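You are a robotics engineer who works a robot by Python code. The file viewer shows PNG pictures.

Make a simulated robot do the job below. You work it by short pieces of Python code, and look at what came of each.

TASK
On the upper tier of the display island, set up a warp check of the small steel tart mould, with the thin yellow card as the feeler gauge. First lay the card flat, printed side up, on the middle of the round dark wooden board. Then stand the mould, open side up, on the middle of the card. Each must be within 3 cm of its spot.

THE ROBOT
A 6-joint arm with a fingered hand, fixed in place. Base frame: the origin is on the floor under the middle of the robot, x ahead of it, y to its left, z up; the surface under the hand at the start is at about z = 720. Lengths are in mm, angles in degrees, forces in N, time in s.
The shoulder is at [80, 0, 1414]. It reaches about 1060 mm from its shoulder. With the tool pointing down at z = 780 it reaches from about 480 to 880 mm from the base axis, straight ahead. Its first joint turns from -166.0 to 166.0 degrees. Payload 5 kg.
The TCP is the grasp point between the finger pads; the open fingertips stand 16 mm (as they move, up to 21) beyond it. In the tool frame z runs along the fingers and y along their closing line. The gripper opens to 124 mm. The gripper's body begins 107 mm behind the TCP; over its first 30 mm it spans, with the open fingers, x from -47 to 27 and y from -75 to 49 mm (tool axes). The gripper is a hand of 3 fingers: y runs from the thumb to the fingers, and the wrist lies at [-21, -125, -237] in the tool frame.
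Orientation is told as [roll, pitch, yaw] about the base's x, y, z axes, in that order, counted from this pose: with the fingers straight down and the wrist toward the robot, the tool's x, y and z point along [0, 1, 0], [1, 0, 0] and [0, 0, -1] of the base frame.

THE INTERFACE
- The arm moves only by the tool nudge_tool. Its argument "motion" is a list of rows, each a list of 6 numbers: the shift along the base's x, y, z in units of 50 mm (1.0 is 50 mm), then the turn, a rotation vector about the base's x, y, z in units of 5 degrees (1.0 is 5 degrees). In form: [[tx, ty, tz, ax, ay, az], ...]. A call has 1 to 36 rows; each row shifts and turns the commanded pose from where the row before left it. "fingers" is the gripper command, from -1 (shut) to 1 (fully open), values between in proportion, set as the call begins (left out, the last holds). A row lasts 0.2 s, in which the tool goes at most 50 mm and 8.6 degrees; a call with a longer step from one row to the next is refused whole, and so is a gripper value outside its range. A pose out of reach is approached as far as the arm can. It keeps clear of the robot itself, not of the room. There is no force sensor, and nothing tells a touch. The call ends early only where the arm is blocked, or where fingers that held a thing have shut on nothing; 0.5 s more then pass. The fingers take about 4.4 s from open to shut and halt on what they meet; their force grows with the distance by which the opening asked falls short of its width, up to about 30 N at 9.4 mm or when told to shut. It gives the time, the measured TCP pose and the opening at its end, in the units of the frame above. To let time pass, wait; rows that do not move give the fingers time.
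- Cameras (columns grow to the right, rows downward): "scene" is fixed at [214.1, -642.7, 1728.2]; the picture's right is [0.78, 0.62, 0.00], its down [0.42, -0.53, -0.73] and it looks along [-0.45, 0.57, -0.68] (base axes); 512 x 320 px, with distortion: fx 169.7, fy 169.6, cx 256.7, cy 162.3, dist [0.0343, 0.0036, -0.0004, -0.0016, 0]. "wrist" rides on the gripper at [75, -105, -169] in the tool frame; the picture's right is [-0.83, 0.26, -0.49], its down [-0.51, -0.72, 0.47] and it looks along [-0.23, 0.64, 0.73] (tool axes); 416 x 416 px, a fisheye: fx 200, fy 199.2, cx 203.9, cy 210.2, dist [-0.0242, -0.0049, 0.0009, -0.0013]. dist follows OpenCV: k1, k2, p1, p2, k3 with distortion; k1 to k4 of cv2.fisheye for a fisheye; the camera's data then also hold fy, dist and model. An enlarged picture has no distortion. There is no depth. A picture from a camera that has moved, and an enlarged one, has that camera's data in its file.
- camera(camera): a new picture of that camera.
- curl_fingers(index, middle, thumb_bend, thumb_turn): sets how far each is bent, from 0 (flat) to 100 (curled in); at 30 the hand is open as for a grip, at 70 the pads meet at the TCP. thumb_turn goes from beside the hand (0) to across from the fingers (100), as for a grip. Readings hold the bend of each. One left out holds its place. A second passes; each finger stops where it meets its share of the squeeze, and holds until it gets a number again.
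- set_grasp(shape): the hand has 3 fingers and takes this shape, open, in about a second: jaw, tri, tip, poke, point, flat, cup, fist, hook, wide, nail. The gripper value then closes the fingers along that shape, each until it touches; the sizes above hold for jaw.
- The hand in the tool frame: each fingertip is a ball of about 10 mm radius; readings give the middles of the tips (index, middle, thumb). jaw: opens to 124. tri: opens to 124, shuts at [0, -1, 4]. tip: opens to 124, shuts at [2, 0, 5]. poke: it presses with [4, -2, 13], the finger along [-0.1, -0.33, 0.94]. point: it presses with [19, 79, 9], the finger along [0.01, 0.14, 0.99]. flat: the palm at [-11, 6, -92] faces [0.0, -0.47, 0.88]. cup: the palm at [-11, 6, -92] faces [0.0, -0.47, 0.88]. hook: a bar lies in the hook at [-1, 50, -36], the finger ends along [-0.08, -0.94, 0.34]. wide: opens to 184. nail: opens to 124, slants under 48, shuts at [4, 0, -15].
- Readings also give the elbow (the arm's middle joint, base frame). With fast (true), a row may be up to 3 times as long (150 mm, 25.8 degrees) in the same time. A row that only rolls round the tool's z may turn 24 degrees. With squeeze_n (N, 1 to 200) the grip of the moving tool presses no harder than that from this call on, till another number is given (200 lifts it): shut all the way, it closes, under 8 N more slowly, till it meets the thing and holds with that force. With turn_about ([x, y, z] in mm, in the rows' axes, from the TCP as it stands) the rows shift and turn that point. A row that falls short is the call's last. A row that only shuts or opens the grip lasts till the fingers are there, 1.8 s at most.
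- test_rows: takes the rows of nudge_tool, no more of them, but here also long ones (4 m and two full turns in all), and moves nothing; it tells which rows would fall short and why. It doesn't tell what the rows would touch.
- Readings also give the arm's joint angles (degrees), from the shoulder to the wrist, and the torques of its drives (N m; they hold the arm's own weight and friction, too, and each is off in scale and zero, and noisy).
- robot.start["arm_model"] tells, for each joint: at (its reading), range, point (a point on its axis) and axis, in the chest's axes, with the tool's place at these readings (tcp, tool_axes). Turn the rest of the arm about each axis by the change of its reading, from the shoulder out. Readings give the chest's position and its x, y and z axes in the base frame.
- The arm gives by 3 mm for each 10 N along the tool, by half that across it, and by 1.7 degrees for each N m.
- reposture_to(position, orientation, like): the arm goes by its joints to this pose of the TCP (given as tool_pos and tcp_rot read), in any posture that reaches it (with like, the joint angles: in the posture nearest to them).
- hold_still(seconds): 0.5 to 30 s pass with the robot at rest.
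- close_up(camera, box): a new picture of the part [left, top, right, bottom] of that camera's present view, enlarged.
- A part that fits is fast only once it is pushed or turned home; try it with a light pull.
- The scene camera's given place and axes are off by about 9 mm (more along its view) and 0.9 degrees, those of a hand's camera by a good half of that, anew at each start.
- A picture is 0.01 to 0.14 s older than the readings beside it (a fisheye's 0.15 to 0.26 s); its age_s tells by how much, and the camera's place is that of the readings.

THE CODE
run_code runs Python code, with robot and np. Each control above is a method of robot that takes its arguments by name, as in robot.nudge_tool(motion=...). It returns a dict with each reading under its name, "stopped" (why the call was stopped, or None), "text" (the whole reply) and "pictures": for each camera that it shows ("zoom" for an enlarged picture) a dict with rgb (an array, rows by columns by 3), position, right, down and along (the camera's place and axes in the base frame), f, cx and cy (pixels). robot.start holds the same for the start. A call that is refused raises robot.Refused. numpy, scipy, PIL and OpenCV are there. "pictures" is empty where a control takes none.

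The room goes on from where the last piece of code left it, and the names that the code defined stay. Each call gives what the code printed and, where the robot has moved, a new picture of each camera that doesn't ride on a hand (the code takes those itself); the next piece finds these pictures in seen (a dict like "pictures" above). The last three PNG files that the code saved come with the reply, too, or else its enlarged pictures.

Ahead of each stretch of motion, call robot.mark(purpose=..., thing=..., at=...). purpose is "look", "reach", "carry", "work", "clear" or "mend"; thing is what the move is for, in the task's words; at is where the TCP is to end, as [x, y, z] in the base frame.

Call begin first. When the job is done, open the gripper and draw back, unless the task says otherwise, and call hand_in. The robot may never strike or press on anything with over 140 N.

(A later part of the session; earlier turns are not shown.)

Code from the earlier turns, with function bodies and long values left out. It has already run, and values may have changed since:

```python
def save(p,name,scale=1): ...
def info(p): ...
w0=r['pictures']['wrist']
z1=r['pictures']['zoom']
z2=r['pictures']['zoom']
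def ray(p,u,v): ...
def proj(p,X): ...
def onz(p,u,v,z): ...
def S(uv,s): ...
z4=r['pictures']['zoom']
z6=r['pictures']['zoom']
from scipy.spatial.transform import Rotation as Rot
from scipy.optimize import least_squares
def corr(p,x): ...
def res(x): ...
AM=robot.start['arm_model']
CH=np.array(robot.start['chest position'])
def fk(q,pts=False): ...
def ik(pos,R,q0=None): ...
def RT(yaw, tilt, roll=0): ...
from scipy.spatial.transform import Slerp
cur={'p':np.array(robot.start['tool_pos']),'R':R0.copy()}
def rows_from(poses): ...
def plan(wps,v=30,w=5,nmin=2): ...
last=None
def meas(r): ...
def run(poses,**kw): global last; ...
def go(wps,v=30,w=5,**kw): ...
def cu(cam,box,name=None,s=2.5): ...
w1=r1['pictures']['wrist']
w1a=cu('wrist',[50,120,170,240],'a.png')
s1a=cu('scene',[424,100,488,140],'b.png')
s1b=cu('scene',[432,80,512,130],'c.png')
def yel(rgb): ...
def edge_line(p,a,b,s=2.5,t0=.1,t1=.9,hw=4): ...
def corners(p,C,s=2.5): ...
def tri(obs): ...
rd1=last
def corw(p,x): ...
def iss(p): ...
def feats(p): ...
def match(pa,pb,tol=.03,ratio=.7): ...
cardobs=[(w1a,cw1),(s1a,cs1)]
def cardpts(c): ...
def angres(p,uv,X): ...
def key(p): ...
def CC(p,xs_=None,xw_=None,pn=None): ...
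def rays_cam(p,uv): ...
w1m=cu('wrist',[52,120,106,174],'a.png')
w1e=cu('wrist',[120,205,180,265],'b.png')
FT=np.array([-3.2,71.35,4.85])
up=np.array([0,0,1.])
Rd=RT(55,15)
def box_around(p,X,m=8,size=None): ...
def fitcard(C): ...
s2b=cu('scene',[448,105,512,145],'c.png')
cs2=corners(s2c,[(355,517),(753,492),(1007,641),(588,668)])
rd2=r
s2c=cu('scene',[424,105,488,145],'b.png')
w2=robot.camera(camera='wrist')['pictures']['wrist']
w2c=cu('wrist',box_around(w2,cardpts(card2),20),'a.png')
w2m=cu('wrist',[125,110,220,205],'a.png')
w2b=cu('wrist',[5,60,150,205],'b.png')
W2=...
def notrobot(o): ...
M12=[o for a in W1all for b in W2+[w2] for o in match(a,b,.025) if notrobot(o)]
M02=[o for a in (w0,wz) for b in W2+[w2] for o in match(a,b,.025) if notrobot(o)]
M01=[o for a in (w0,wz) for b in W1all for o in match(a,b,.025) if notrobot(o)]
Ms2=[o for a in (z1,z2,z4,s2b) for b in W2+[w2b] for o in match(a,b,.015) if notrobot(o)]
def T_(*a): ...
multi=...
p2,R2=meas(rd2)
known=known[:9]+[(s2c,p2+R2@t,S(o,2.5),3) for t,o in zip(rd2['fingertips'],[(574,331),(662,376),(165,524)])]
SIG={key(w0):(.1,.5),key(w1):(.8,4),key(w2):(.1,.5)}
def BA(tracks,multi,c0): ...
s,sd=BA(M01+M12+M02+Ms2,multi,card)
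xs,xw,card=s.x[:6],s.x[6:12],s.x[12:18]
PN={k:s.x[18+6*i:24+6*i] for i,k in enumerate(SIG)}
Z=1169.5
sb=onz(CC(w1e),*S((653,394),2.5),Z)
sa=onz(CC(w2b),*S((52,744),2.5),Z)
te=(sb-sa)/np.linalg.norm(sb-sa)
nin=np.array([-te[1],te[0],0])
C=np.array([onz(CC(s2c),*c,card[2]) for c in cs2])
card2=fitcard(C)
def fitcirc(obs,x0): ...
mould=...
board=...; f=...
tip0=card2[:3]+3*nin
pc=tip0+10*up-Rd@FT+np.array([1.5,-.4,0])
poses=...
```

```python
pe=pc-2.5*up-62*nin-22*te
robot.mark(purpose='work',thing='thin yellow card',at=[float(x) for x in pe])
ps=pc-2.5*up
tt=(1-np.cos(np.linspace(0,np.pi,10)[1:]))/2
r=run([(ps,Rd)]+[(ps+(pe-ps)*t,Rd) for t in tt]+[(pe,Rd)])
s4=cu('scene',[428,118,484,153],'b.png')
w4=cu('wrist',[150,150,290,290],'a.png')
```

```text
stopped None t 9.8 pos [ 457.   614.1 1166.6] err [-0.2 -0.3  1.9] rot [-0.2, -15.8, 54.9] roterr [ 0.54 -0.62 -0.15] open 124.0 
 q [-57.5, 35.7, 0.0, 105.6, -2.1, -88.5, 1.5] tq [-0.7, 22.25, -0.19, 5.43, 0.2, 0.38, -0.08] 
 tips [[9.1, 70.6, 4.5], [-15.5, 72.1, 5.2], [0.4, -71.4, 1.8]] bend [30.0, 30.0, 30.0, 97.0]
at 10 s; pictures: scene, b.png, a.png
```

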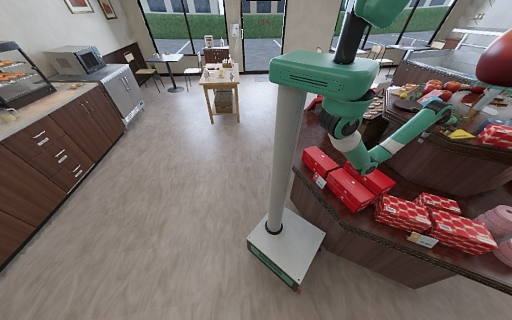

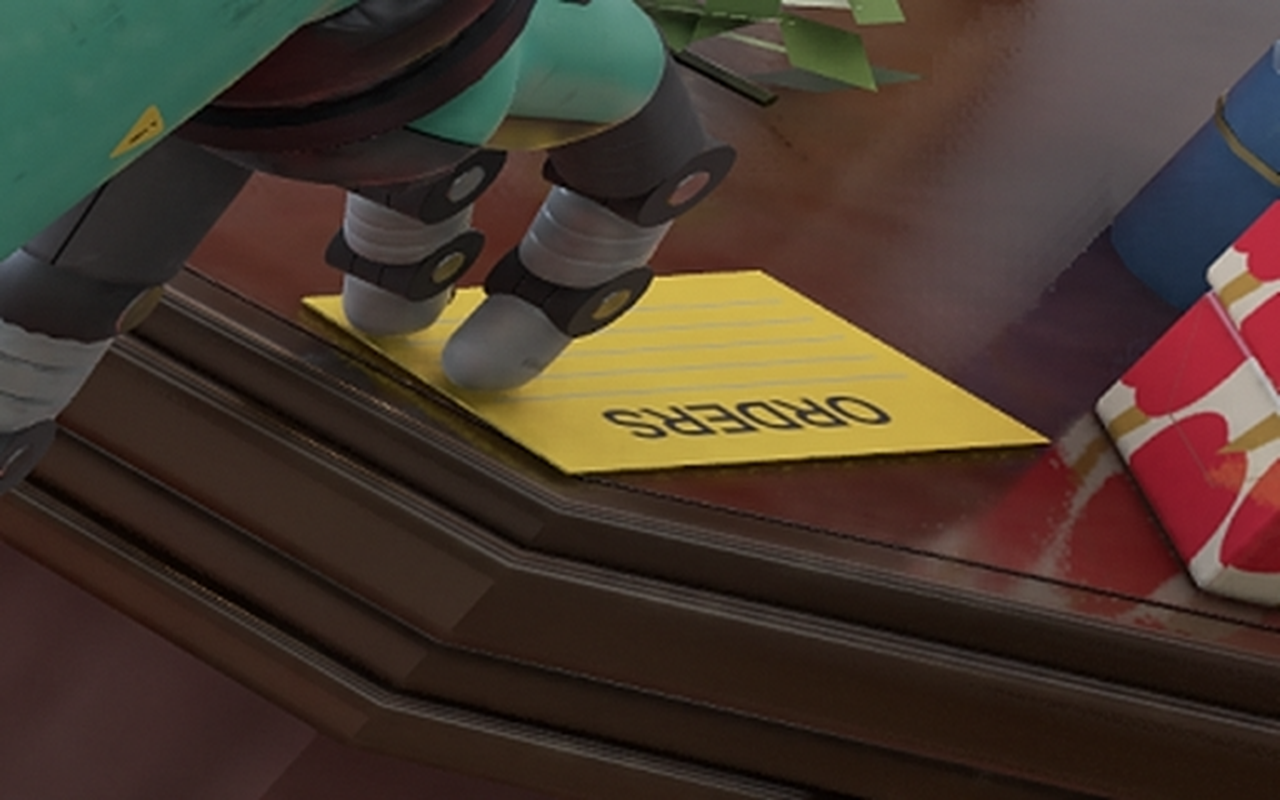

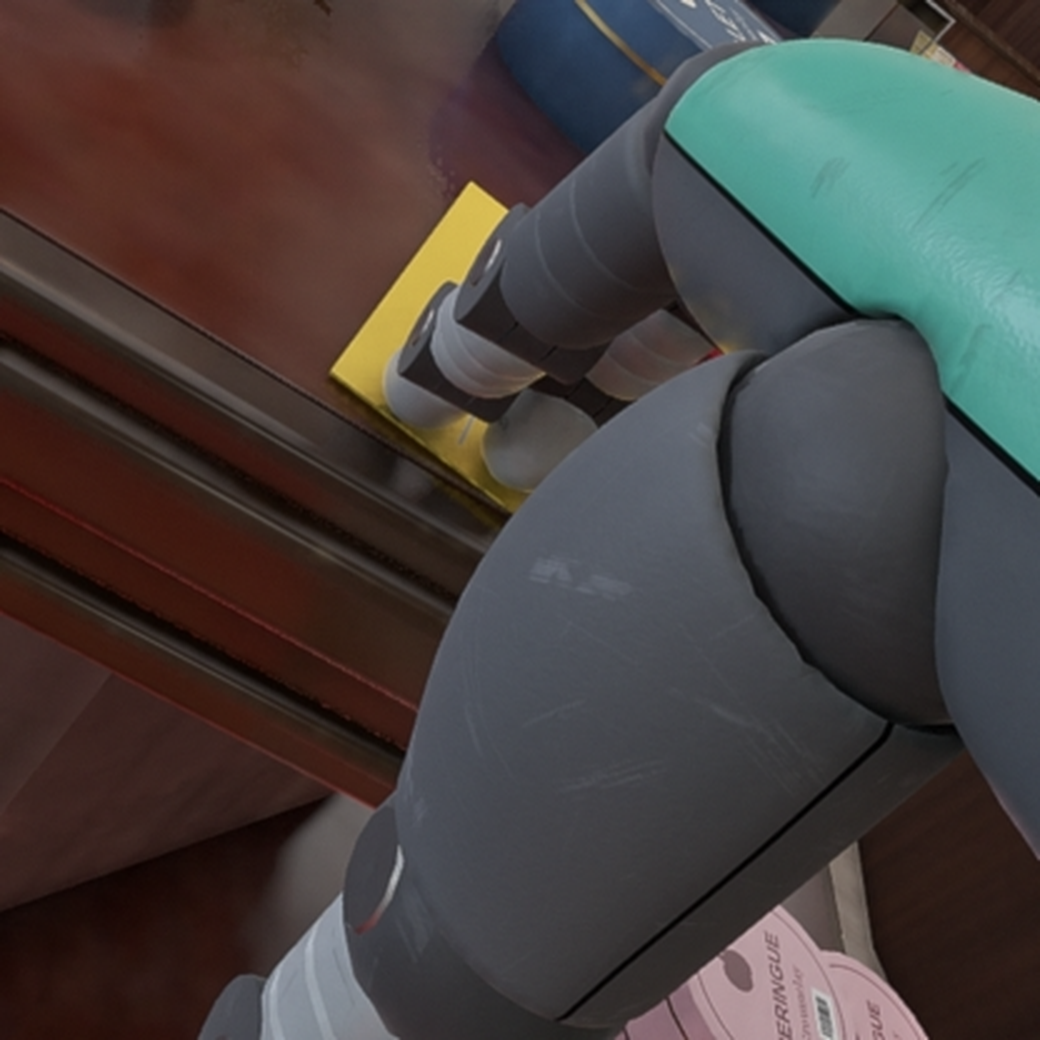

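```python
rd4=last
def intool(p,rd):
    q=dict(CC(p)); P,R=meas(rd)
    for k in('right','down','along'): q[k]=R.T@q[k]
    q['position']=R.T@(q['position']-P); return q
A0,A1,A1b,A4=intool(z6,robot.start),intool(s1a,rd1),intool(s1b,rd1),intool(s4,rd4)
for n,o in [('mid DIP',[(A0,(1190,637)),(A1,(1228,422)),(A4,(612,307))]),('idx DIP',[(A0,(1093,548)),(A1,(1069,371)),(A4,(449,268))]),('idx PIP',[(A0,(1146,454)),(A1,(1100,262)),(A4,(464,184))]),('mid PIP',[(A1b,(987,538)),(A4,(690,187))]),('th IP',[(A0,(489,331)),(A1,(512,413))]),('th MP',[(A0,(675,248)),(A1,(675,251)),(A4,(140,309))]),('th nail',[(A0,(324,351)),(A1,(337,499))]),('mid nail',[(A0,(1075,683)),(A1,(1112,518))])]:
    print(n,tri(T_(*o)))
def jac(q,X):
    T=np.eye(4); J=[]
    for i in range(7):
        ax=np.array(AM['axis'][i]); p=np.array(AM['point'][i])
        if np.linalg.norm(ax)<.5: J.append(np.zeros(3)); continue
        J.append(np.cross(T[:3,:3]@ax,X-(T[:3,:3]@p+T[:3,3]+CH))/1000)
        R=Rot.from_rotvec(ax/np.linalg.norm(ax)*np.radians(q[i]-AM['at'][i])).as_matrix()
        M=np.eye(4); M[:3,:3]=R; M[:3,3]=p-R@p; T=T@M
    return np.array(J)
P,R=meas(rd4); print(jac(rd4['joint angles'],P+R@FT-10*up)@np.array([nin,te,up]).T)
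s4z=cu('scene',[440,124,460,137],'b.png')
w4z=cu('wrist',[190,190,240,240],'a.png')
```

```text
mid DIP [-26.51  79.55 -14.77]
idx DIP [ -0.72  64.84 -15.66]
idx PIP [  1.08  55.18 -44.88]
mid PIP [-27.05  78.17 -50.69]
th IP [ -8.71 -62.   -22.56]
th MP [ -9.26 -49.38 -64.24]
th nail [ -0.56 -81.75   4.99]
mid nail [-17.01  80.27  15.55]
[[ 0.03  0.79  0.  ]
 [ 0.24 -0.01  0.79]
 [ 0.    0.    0.  ]
 [-0.07  0.    0.52]
 [-0.01 -0.32  0.  ]
 [ 0.19 -0.01  0.26]
 [ 0.01  0.    0.01]]
at 10 s; pictures: b.png, a.png
```

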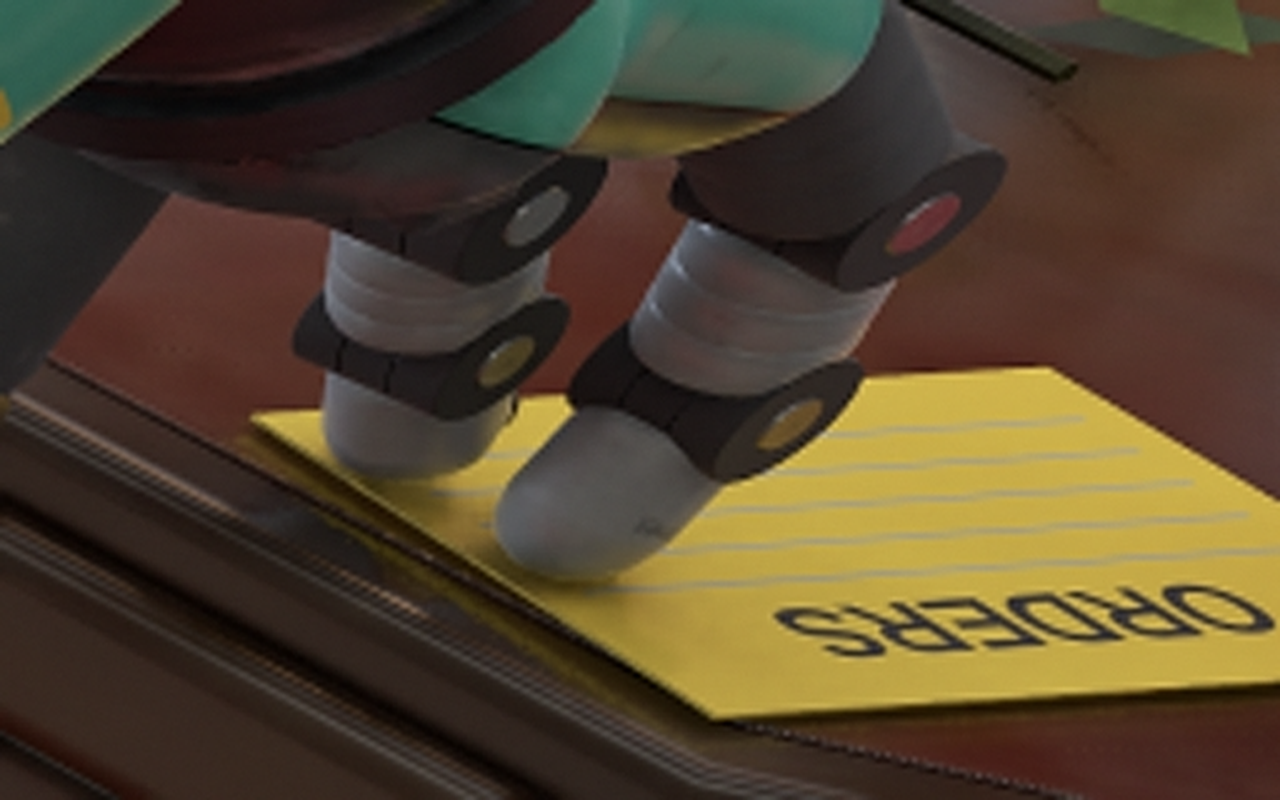

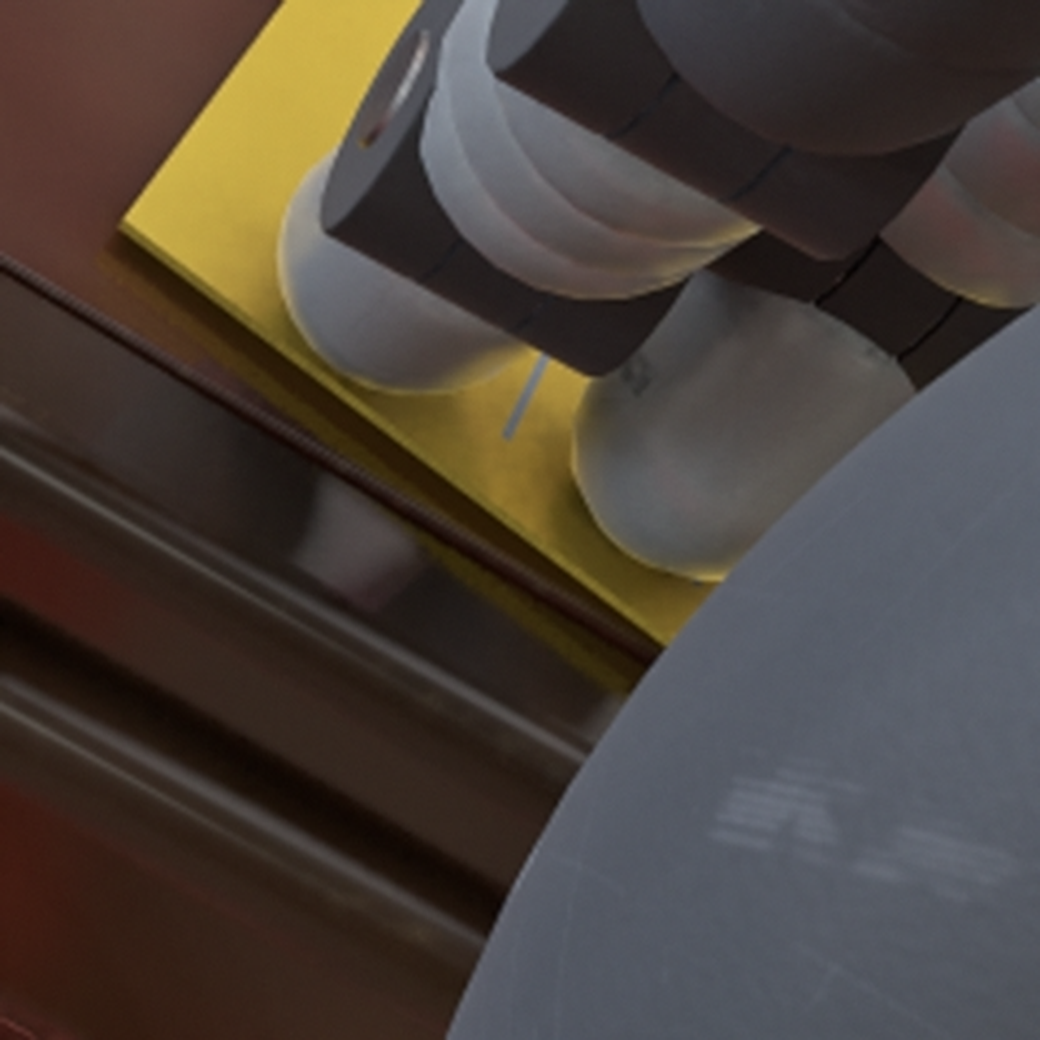

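```python
def plan_pt(pt,wps,v=30,w=5):
    old=dict(cur); cur['p']=old['p']+old['R']@pt
    ps=plan(wps,v,w); cur.update(old)
    return [(p-R@pt,R) for p,R in ps]
def level(R,tips):
    d=R@(np.array(tips[0])-np.array(tips[1])); h=d*[1,1,0]
    ax=np.cross(d,h); a=np.arcsin(np.linalg.norm(ax)/np.linalg.norm(d)/np.linalg.norm(h))
    return Rot.from_rotvec(ax/np.linalg.norm(ax)*a).as_matrix()@R
OPEN=robot.start['fingertips']
Rp=level(RT(50,50),OPEN)
tipc=card2[:3]+10*up-1*nin+np.array([.8,.3,0])
tnow=cur['p']+cur['R']@FT
poses=plan_pt(FT,[(tnow+11*up+4*nin,RT(54.5,20)),(tipc+6*up,Rp)],v=20,w=6)
poses+=[(tipc+h*up-Rp@FT,Rp) for h in (2,-1,-2.5)]
dd=-62*nin-22*te
poses+=[(tipc-2.5*up+dd*t-Rp@FT,Rp) for t in (.05,.15,.27,.33)]
TH=[np.array(x) for x in([.4,-71.4,1.8],[3,-62,-22.6],[3,-55,-43],[3,-49,-64])]
def edge_clear(X):
    s_=(X-sa)@nin; z=X[2]-Z; return np.hypot(max(-22-s_,0),max(z,-65-z,0))
print([round(min(edge_clear(p+R@t) for t in TH)) for p,R in poses])
print(robot.test_rows(motion=rows_from(poses))['text'])
robot.mark(purpose='mend',thing='thin yellow card',at=[float(x) for x in poses[-1][0]])
r=run(poses)
s5=cu('scene',[428,115,484,150],'b.png')
w5=cu('wrist',[150,150,290,290],'a.png')
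```

```text
[106, 100, 88, 73, 54, 36, 26, 19, 20, 21, 21, 24, 30, 37, 41]
every row is in reach
fingertips at the last pose, as now bent (base frame): [[522.0, 701.0, 1179.0], [542.0, 686.0, 1178.0], [466.0, 625.0, 1070.0]]
stopped None t 13.1 pos [ 498.1  658.7 1128.8] err [1.  0.2 1.6] rot [2.5, -50.2, 47.9] roterr [ 0.24 -0.23 -0.19] open 122.4 
 q [-59.1, 19.7, 0.0, 100.0, -16.6, -33.6, 16.0] tq [-0.43, 19.53, -0.48, 7.56, 0.05, 1.16, -0.02] 
 tips [[8.7, 69.9, 3.9], [-14.6, 71.7, 4.5], [0.4, -71.4, 1.8]] bend [30.0, 30.0, 30.0, 97.0]
at 13 s; pictures: scene, b.png, a.png
```

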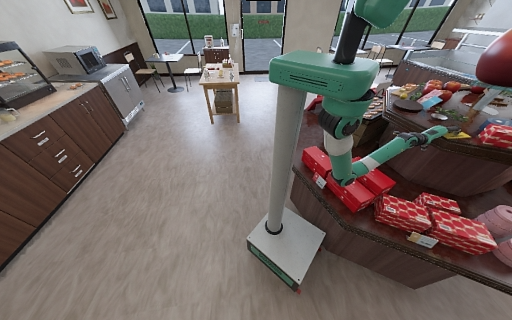

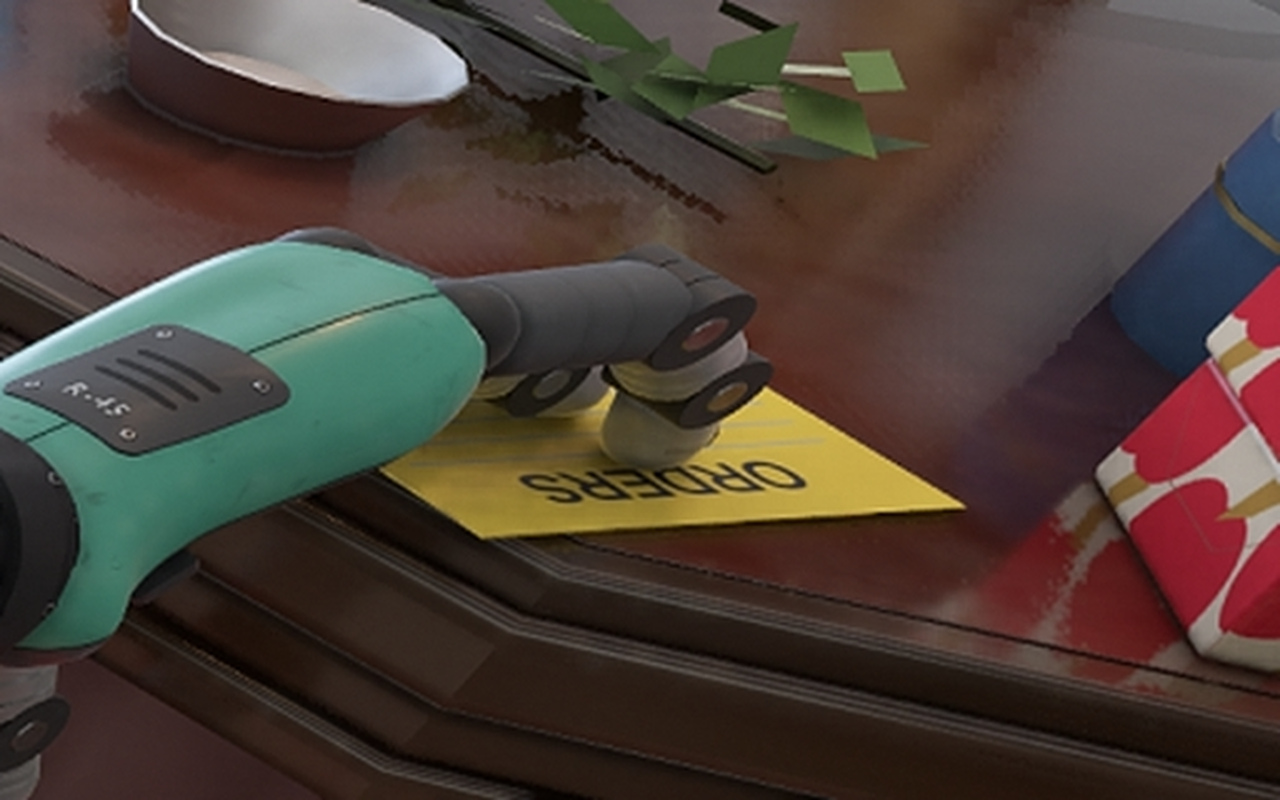

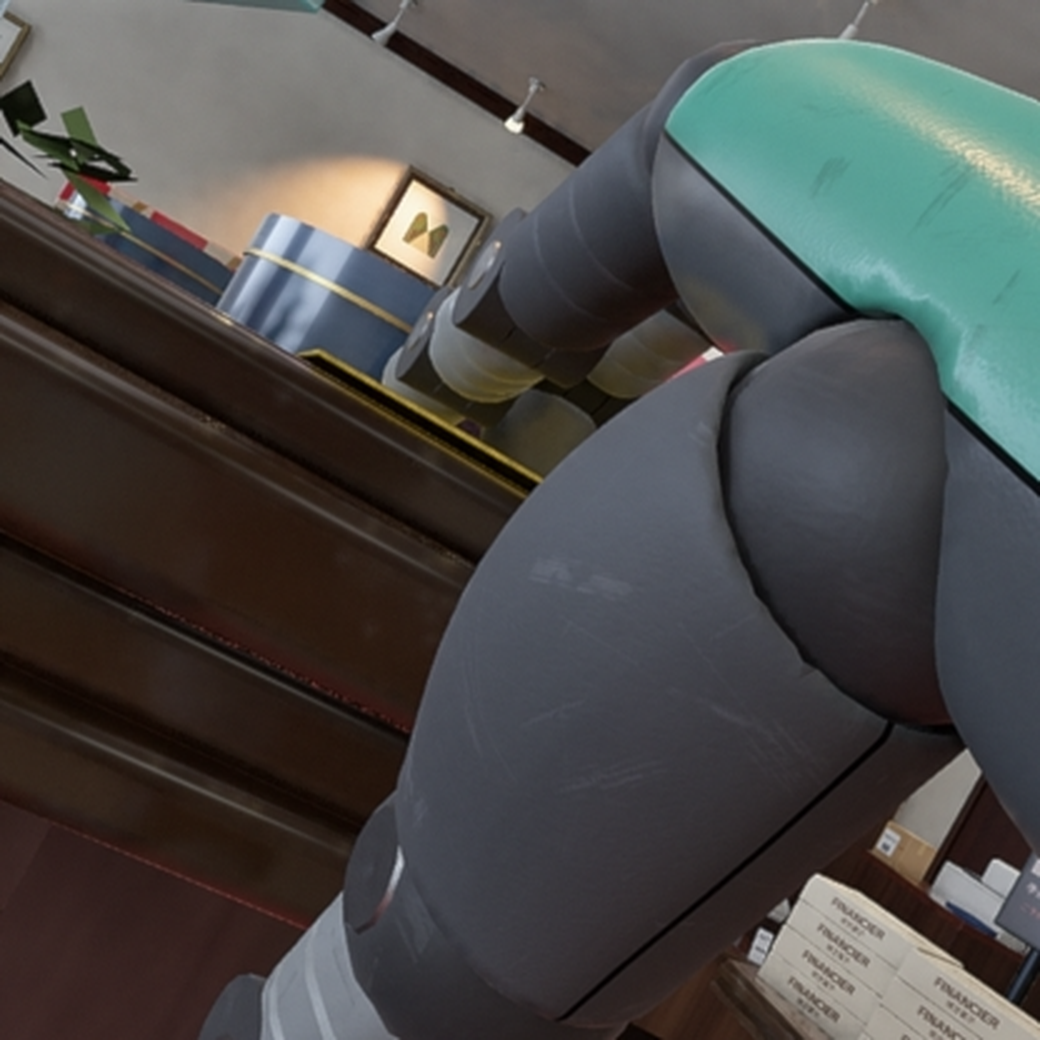

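```python
def card_from_right(p,far,near,z=1171):
    D,C=[onz(CC(p),*S(k,2.5),z) for k in (far,near)]; u=(D-C)/np.linalg.norm(D-C); v=np.array([-u[1],u[0],0])
    return np.r_[(C+D)/2+v*38.4,np.degrees(np.arctan2(u[1],u[0])),np.linalg.norm(D-C),76.8]
def st(X): X=np.array(X); return np.array([(X-sa)@nin,(X-sb)@te,X[...,2]-Z]).T
c5=card_from_right(s5,(967,508),(482,539)); print(c5,st(c5[:3]))
P,R=meas(last); tp=np.array([P+R@t for t in last['fingertips']]); print(st(tp))
ds=min(st(c5[:3])[0]-4, st(tp[:2].mean(0))[0]-2.5); print(ds)
ps=cur['p']; pe=ps+dd*ds/62
robot.mark(purpose='work',thing='thin yellow card',at=[float(x) for x in pe])
tt=(1-np.cos(np.linspace(0,np.pi,8)[1:]))/2
r=run([(ps+(pe-ps)*t,Rp) for t in tt]+[(pe,Rp)])
s6=cu('scene',[424,115,480,150],'b.png')
w6=cu('wrist',[140,150,280,290],'a.png')
```

```text
[ 533.26  693.25 1171.     44.76  129.08   76.8 ] [ 44.23 -31.37   1.5 ]
[[ 44.12 -43.29  10.75]
 [ 43.26 -19.93  11.1 ]
 [-47.93 -47.74 -96.7 ]]
40.23424687821083
stopped None t 15.2 pos [ 461.2  633.6 1129.1] err [-1.5  0.4  1.9] rot [2.5, -50.3, 47.9] roterr [ 0.31 -0.29 -0.19] open 122.4 
 q [-61.1, 14.9, 0.0, 107.2, -19.1, -36.3, 17.8] tq [-0.76, 16.31, -0.56, 6.2, 0.11, 0.58, -0.1] 
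 tips [[7.7, 70.0, 4.3], [-16.2, 71.5, 4.7], [0.4, -71.4, 1.8]] bend [30.0, 30.0, 30.0, 97.0]
at 15 s; pictures: scene, b.png, a.png
```

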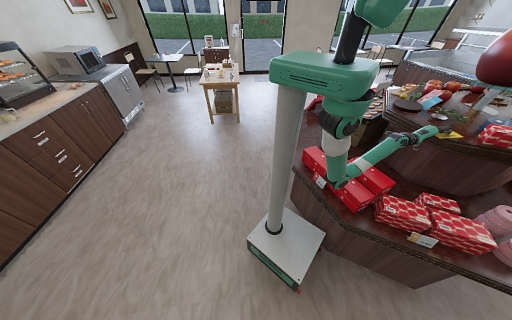

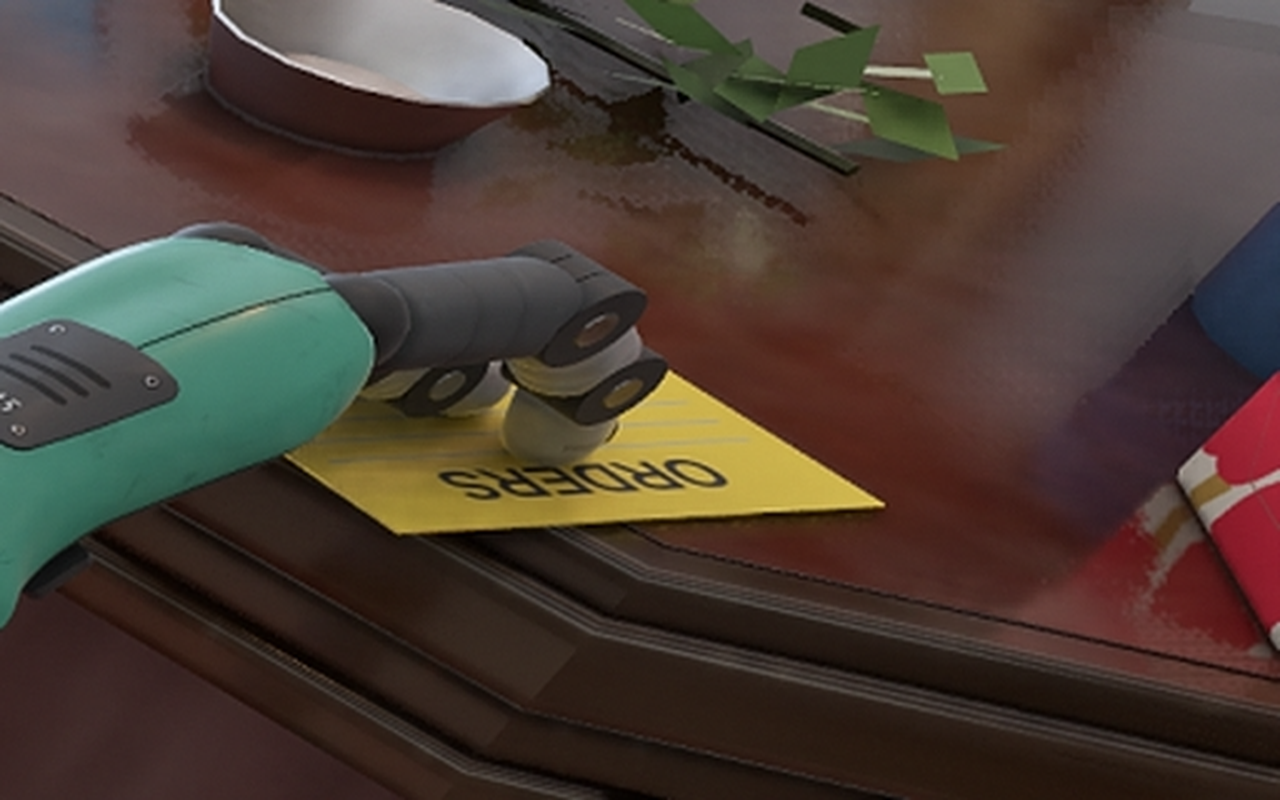

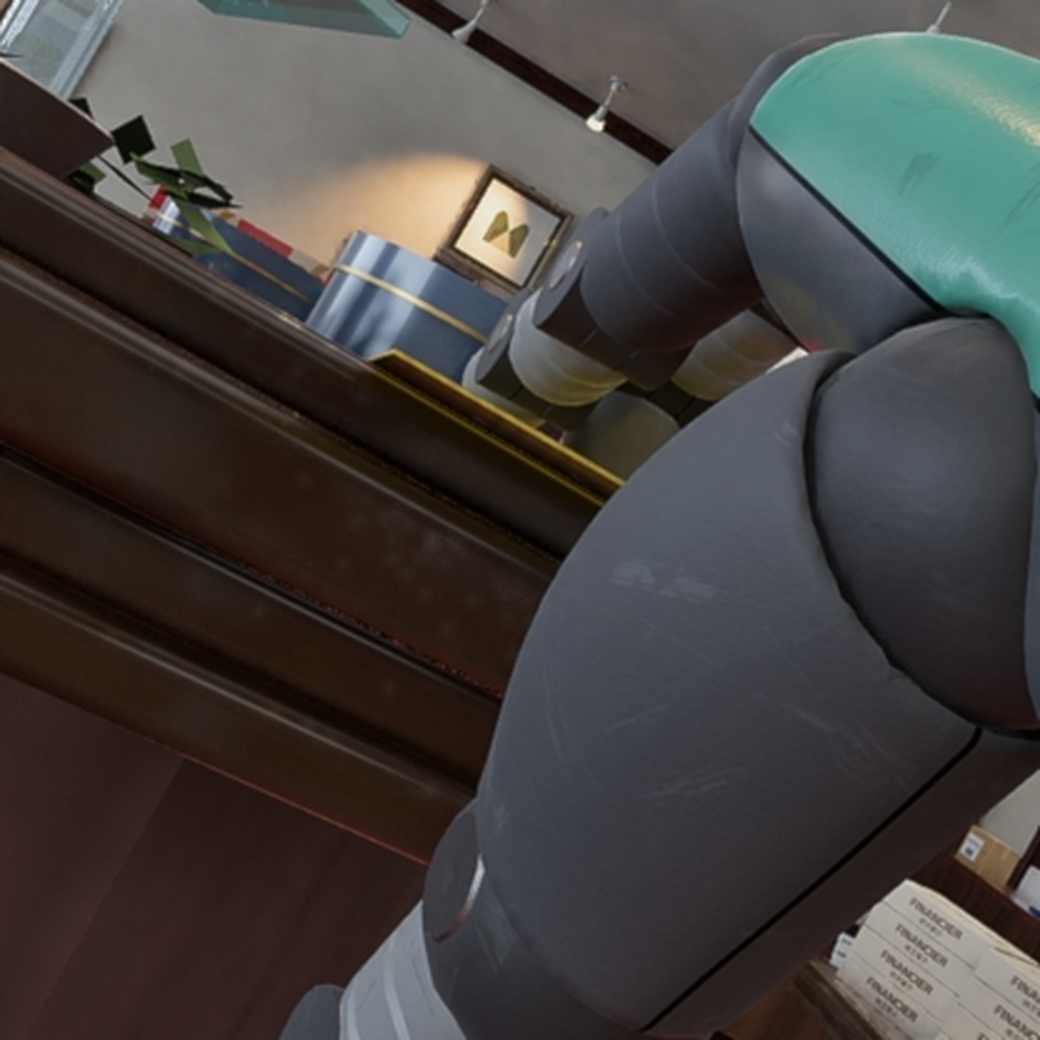

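```python
c6=card_from_right(s6,(887,506),(397,534)); print(c6,st(c6[:3]),st(cardpts(c6)))
uc=np.array([np.cos(np.radians(c6[3])),np.sin(np.radians(c6[3])),0])
G=np.array([-1.5,0,4.5])
gp=c6[:3]-uc*(64.5-16)-0.6*up; print(st(gp))
Rg=RT(45,85); pg=gp-Rg@G+np.array([1.0,-.3,.5])
n=15; ps,Rs=cur['p'],cur['R']; sl=Slerp([0,1],Rot.from_matrix([Rs,Rg])); poses=[]
for i in range(1,n+1):
    t=i/n; e=(1-np.cos(np.pi*t))/2; p=ps+(pg-ps)*e; p[2]=ps[2]+(pg[2]-ps[2])*(1-(1-t)**2.2)
    poses.append((p,sl(e).as_matrix()))
for i,(p,R) in enumerate(poses):
    y=max(71.4-14.1*.2*(i+1),27); print(i,st(p+R@[-3,y,7]),st(p+R@[0,-y,6]))
print(robot.test_rows(motion=rows_from(poses))['text'])
print(ik(pg,Rg,last['joint angles']))
```

```text
[ 502.43  671.27 1171.     44.22  129.08   76.8 ] [  8.75 -44.57   1.5 ] [[-46.69 -95.24   1.5 ]
 [ 79.72 -69.13   1.5 ]
 [ 64.18   6.09   1.5 ]
 [-62.23 -20.02   1.5 ]]
[-38.75 -54.39   0.9 ]
0 [  3.45 -46.68  12.07] [-83.88 -61.7  -92.68]
1 [  0.81 -46.95  16.53] [-80.93 -61.34 -85.54]
2 [ -2.27 -47.24  20.95] [-77.35 -60.92 -79.21]
3 [ -5.71 -47.55  25.14] [-73.27 -60.42 -73.54]
4 [ -9.39 -47.9   28.96] [-68.83 -59.85 -68.34]
5 [-13.19 -48.29  32.23] [-64.22 -59.23 -63.47]
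6 [-16.97 -48.7   34.85] [-59.61 -58.57 -58.8 ]
7 [-20.6  -49.12  36.72] [-55.19 -57.89 -54.26]
8 [-23.93 -49.54  37.82] [-51.13 -57.24 -49.83]
9 [-26.84 -49.93  38.14] [-47.58 -56.63 -45.53]
10 [-29.27 -50.27  37.73] [-44.63 -56.1  -41.4 ]
11 [-31.16 -50.55  36.66] [-42.33 -55.67 -37.52]
12 [-32.51 -50.76  34.99] [-40.68 -55.36 -33.93]
13 [-33.36 -50.89  32.8 ] [-39.66 -55.15 -30.66]
14 [-33.79 -50.97  30.17] [-39.18 -55.06 -27.72]
every row is in reach
fingertips at the last pose, as now bent (base frame): [[465.0, 648.0, 1240.0], [483.0, 632.0, 1241.0], [461.0, 632.0, 1099.0]]
(array([ -63.15,   13.  ,    0.  ,   90.78, -140.71,  -24.64,  133.52]), np.float64(4.5334956495313657e-13))
at 15 s; pictures: scene
```

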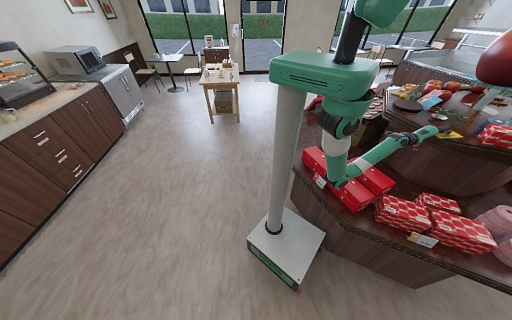

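```python
pg0=pg-5*uc
poses=[]
for i in range(1,n+1):
    t=i/n; e=(1-np.cos(np.pi*t))/2; p=ps+(pg0-ps)*e; p[2]=ps[2]+(pg0[2]-ps[2])*(1-(1-t)**3)
    poses.append((p,sl(e).as_matrix()))
def fv(o): return float(2*o/124-1)
robot.mark(purpose='reach',thing='thin yellow card',at=[float(x) for x in pg])
r=run(poses,fingers=fv(30))
s7=cu('scene',[420,115,476,150],'b.png')
w7=cu('wrist',[130,190,250,310],'a.png')
P,R=meas(last); tp=np.array([P+R@t for t in last['fingertips']]); print(st(tp))
```

```text
stopped None t 18.7 pos [ 459.6  631.8 1169.6] err [-1.3  0.2 -1.7] rot [-2.6, -85.0, 47.6] roterr [-0.16 -0.16  0.01] open 29.9 
 q [-63.5, 12.2, 0.0, 91.9, -140.2, -24.4, 132.7] tq [-1.13, 19.99, -0.42, 9.66, -0.29, -1.4, -0.01] 
 tips [[7.5, 20.1, 3.9], [-14.4, 22.3, 4.0], [1.6, -20.7, 1.8]] bend [64.0, 62.0, 61.0, 100.0]
[[-40.99 -64.28  19.75]
 [-44.84 -42.72  22.02]
 [-47.68 -59.39 -20.68]]
at 19 s; pictures: scene, b.png, a.png
```

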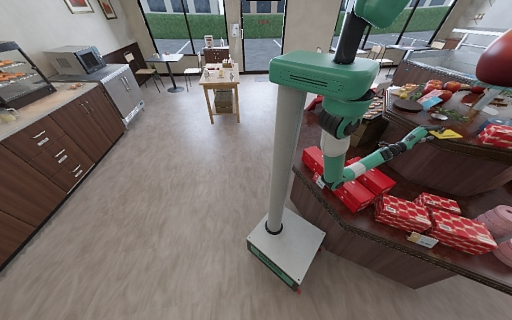

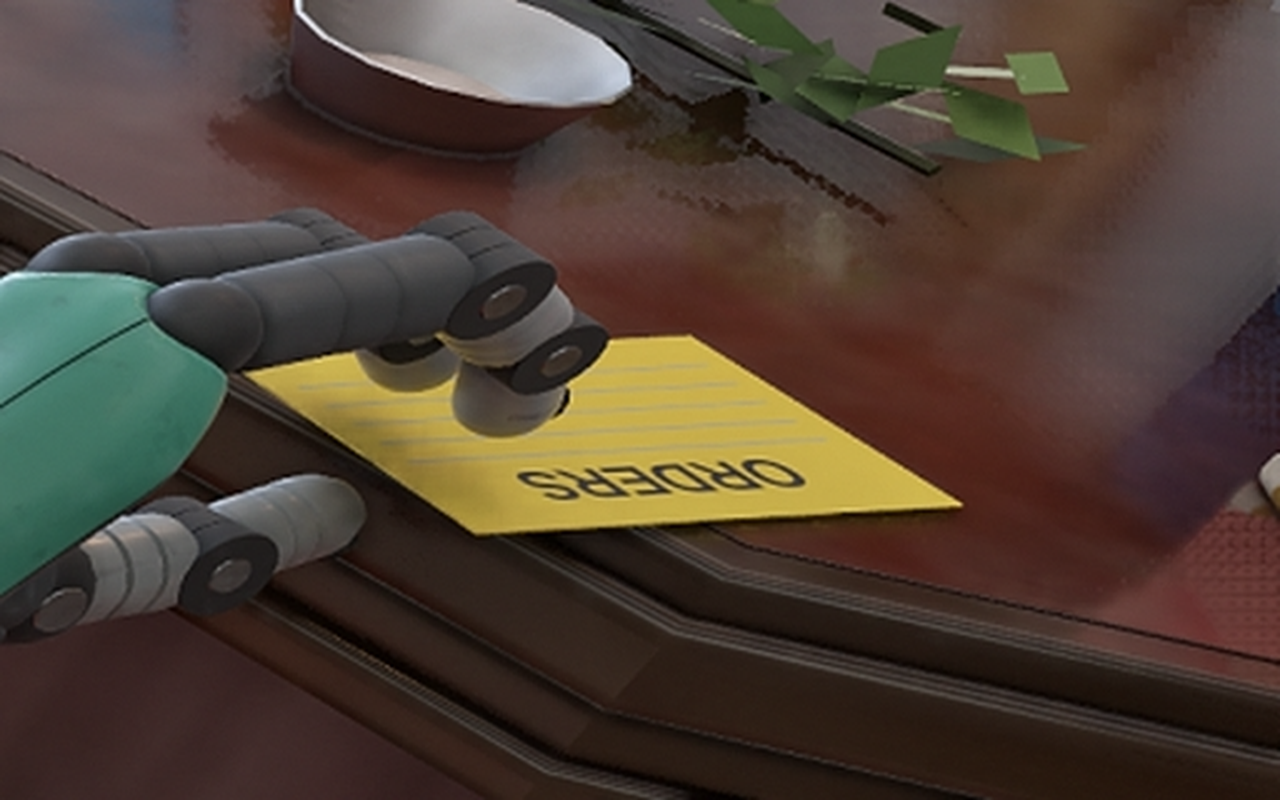

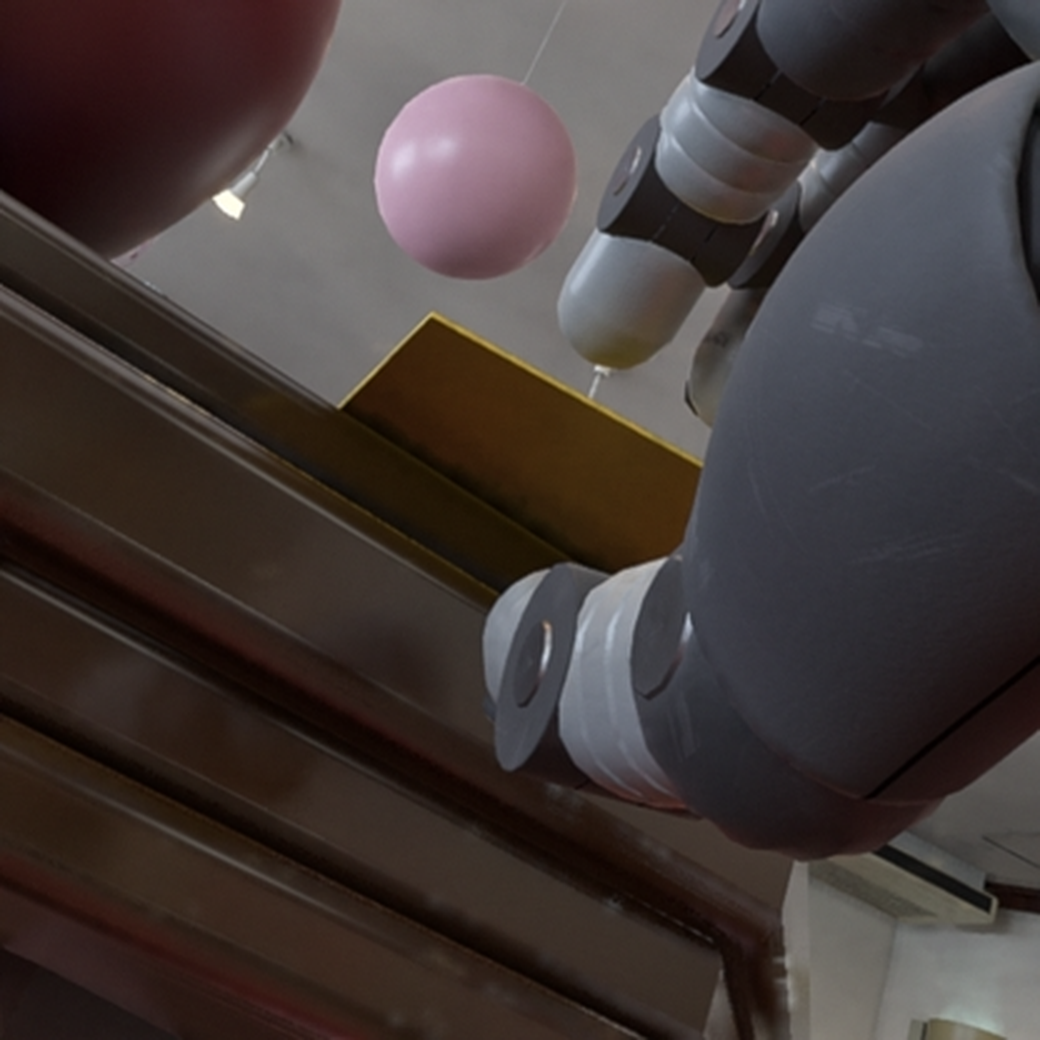

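```python
rd7=last
A=tri([(CC(w7),S((432,314),2.5)),(CC(s7),S((243,374),2.5))]); print(A,st(A))
cs=corners(s7,[(243,374),(692,335),(964,505),(475,535)]); print(st([onz(CC(s7),*c,1171) for c in cs]))
def onx(q,uv,x):
    d=ray(q,*S(uv,2.5)); return q['position']+d*(x-q['position'][0])/d[0]
qs,qw=intool(s7,rd7),intool(w7,rd7)
print('IP',onx(qs,(230,573),-9),onx(qw,(532,662),14),'MP',onx(qs,(62,608),-9.5),'idx DIP',onx(qw,(628,170),18.5),'mid DIP',onx(qs,(562,360),-26),'PIP',onx(qs,(503,301),-27))
print('thumb pred',proj(qs,rd7['fingertips'][2])*2.5,proj(qw,rd7['fingertips'][2])*2.5,'idx',proj(qw,rd7['fingertips'][0])*2.5)
```

```text
[ 431.66  652.66 1171.29] [-46.35 -92.73   1.79]
[[-48.72 -91.8    1.5 ]
 [ 78.45 -67.61   1.5 ]
 [ 63.81   5.57   1.5 ]
 [-63.37 -20.15   1.5 ]]
IP [ -9.   -33.24 -19.01] [ 14.   -39.81 -23.55] MP [ -9.5  -44.24 -59.64] idx DIP [18.5  42.34 -5.54] mid DIP [-26.    41.29  -6.96] PIP [-27.    57.53 -39.44]
thumb pred [302.37 508.8 ] [574.25 610.7 ] idx [616.95 345.5 ]
at 19 s; pictures: none, as the robot has not moved
```

```python
pg1=cur['p']+5.5*uc+2*te+0.6*up
robot.mark(purpose='reach',thing='thin yellow card',at=[float(x) for x in pg1])
ps=cur['p']
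r=run([(ps+(pg1-ps)*t,Rg) for t in (.6,1,1,1,1,1,1)],fingers=-1,squeeze_n=10)
s8=cu('scene',[420,115,476,150],'b.png')
w8=cu('wrist',[130,190,250,310],'a.png')
P,R=meas(last); tp=np.array([P+R@t for t in last['fingertips']]); print(st(tp)); rd8=last
```

```text
stopped None t 20.6 pos [ 464.3  635.7 1171.1] err [-2.2  1.4 -0.8] rot [-1.6, -85.1, 46.8] roterr [-0.02 -0.17  0.21] open 0.0 
 q [-63.1, 13.0, 0.0, 90.9, -141.1, -24.4, 133.8] tq [-0.51, 18.1, -0.41, 8.28, -0.27, -0.86, -0.02] 
 tips [[9.7, 7.1, 6.3], [-16.3, 7.5, 5.3], [-0.2, -11.3, 3.7]] bend [70.0, 70.0, 69.0, 100.0]
[[-33.53 -64.46   8.11]
 [-39.29 -39.09   8.66]
 [-39.46 -55.46  -9.97]]
at 21 s; pictures: scene, b.png, a.png
```

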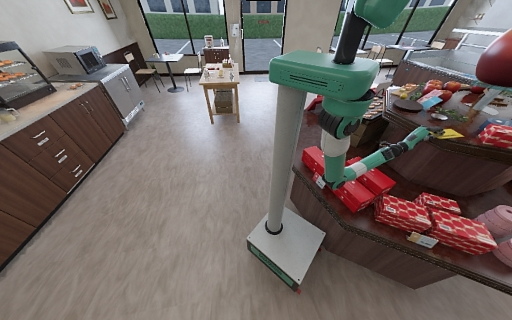

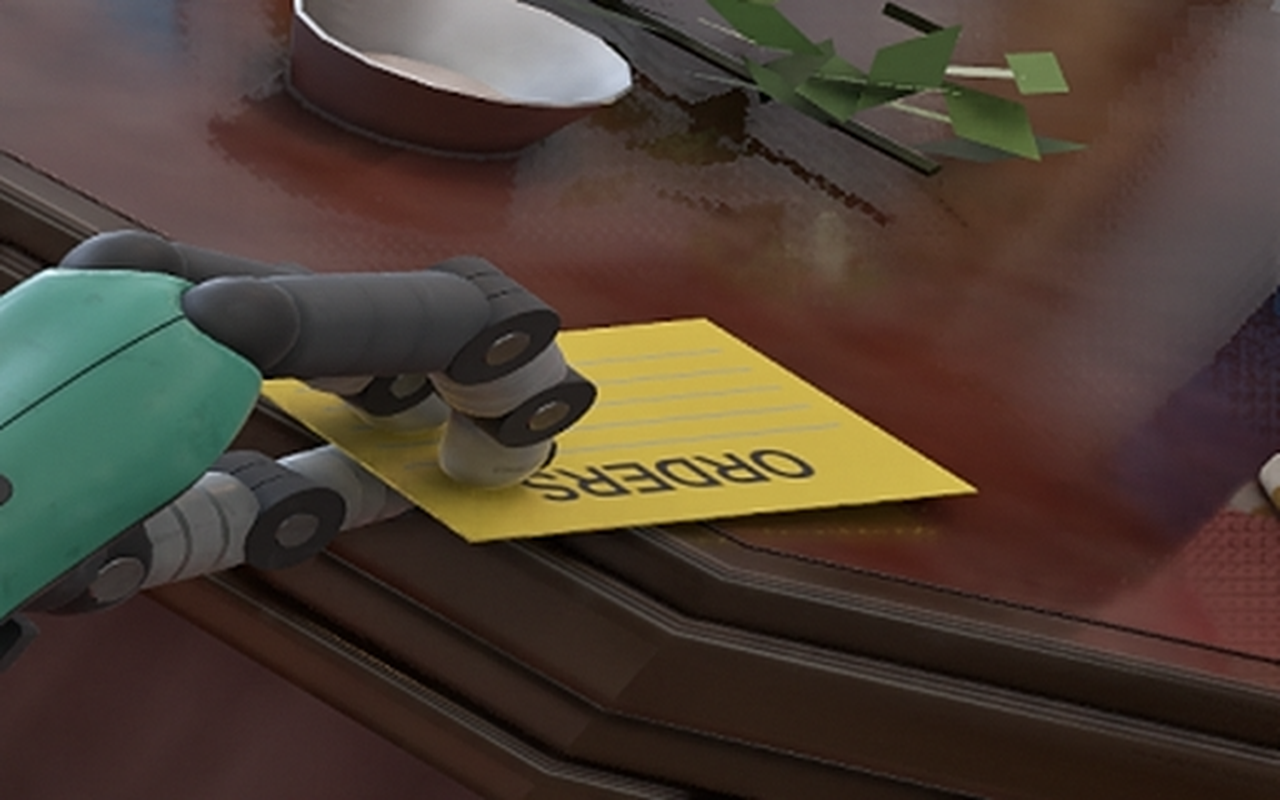

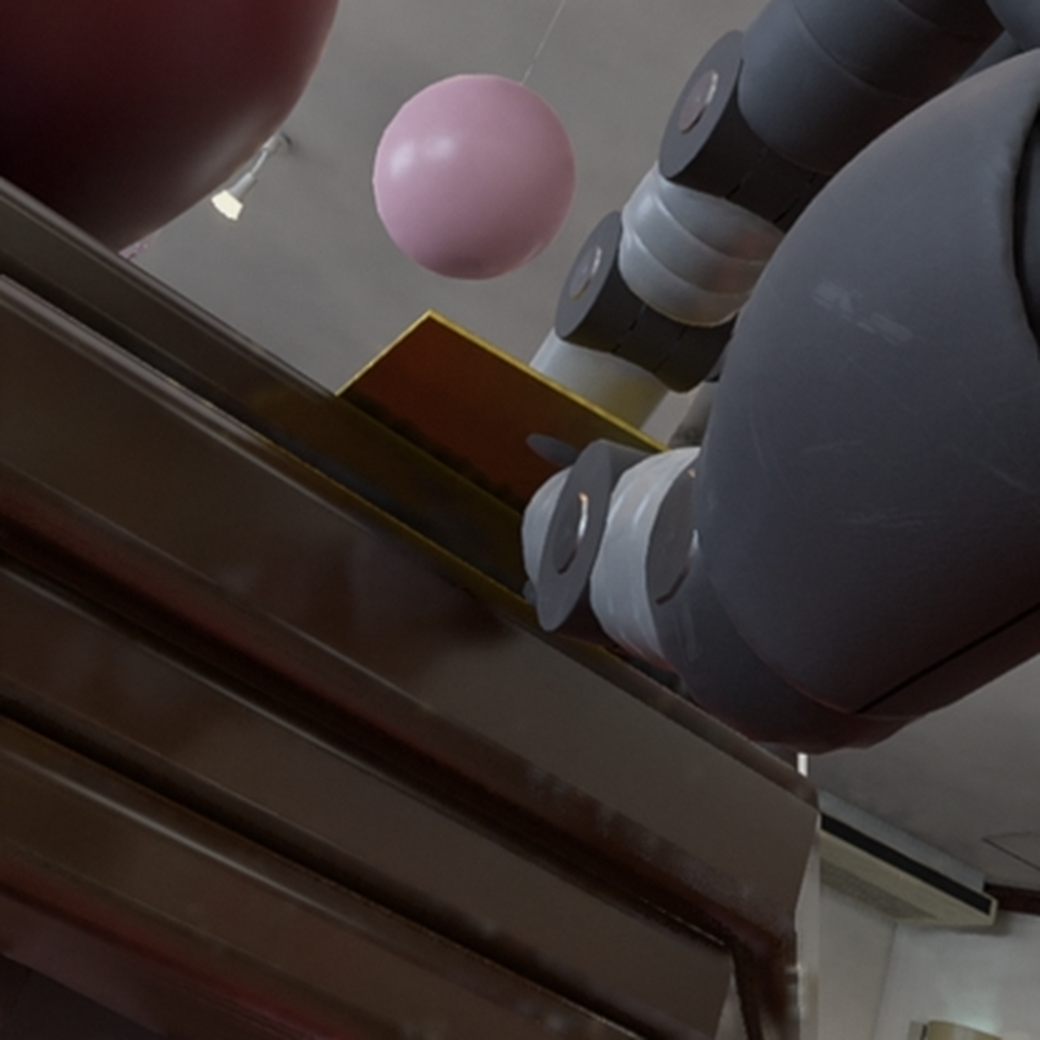

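```python
ps=cur['p']
pe=ps+65*up-70*te+5*nin
robot.mark(purpose='carry',thing='thin yellow card',at=[262.,902.,1235.])
r=go([(ps+25*up-3*te,Rg),(pe,RT(47,80))],v=16)
s9=cu('scene',[410,104,466,139],'b.png')
w9=cu('wrist',[130,190,250,310],'a.png'); rd9=last
```

```text
stopped None t 22.8 pos [ 410.   678.5 1235.3] err [-1.3  0.8 -1.6] rot [0.0, -80.3, 46.9] roterr [ 0.22 -0.2  -0.1 ] open 0.0 
 q [-70.2, 16.9, 0.0, 99.0, -99.1, -21.0, 88.5] tq [-0.68, 21.1, -0.36, 9.37, -0.56, 0.05, 0.07] 
 tips [[8.5, 6.9, 4.6], [-16.3, 7.5, 5.3], [-0.2, -11.3, 3.7]] bend [70.0, 70.0, 69.0, 100.0]
at 23 s; pictures: scene, b.png, a.png
```

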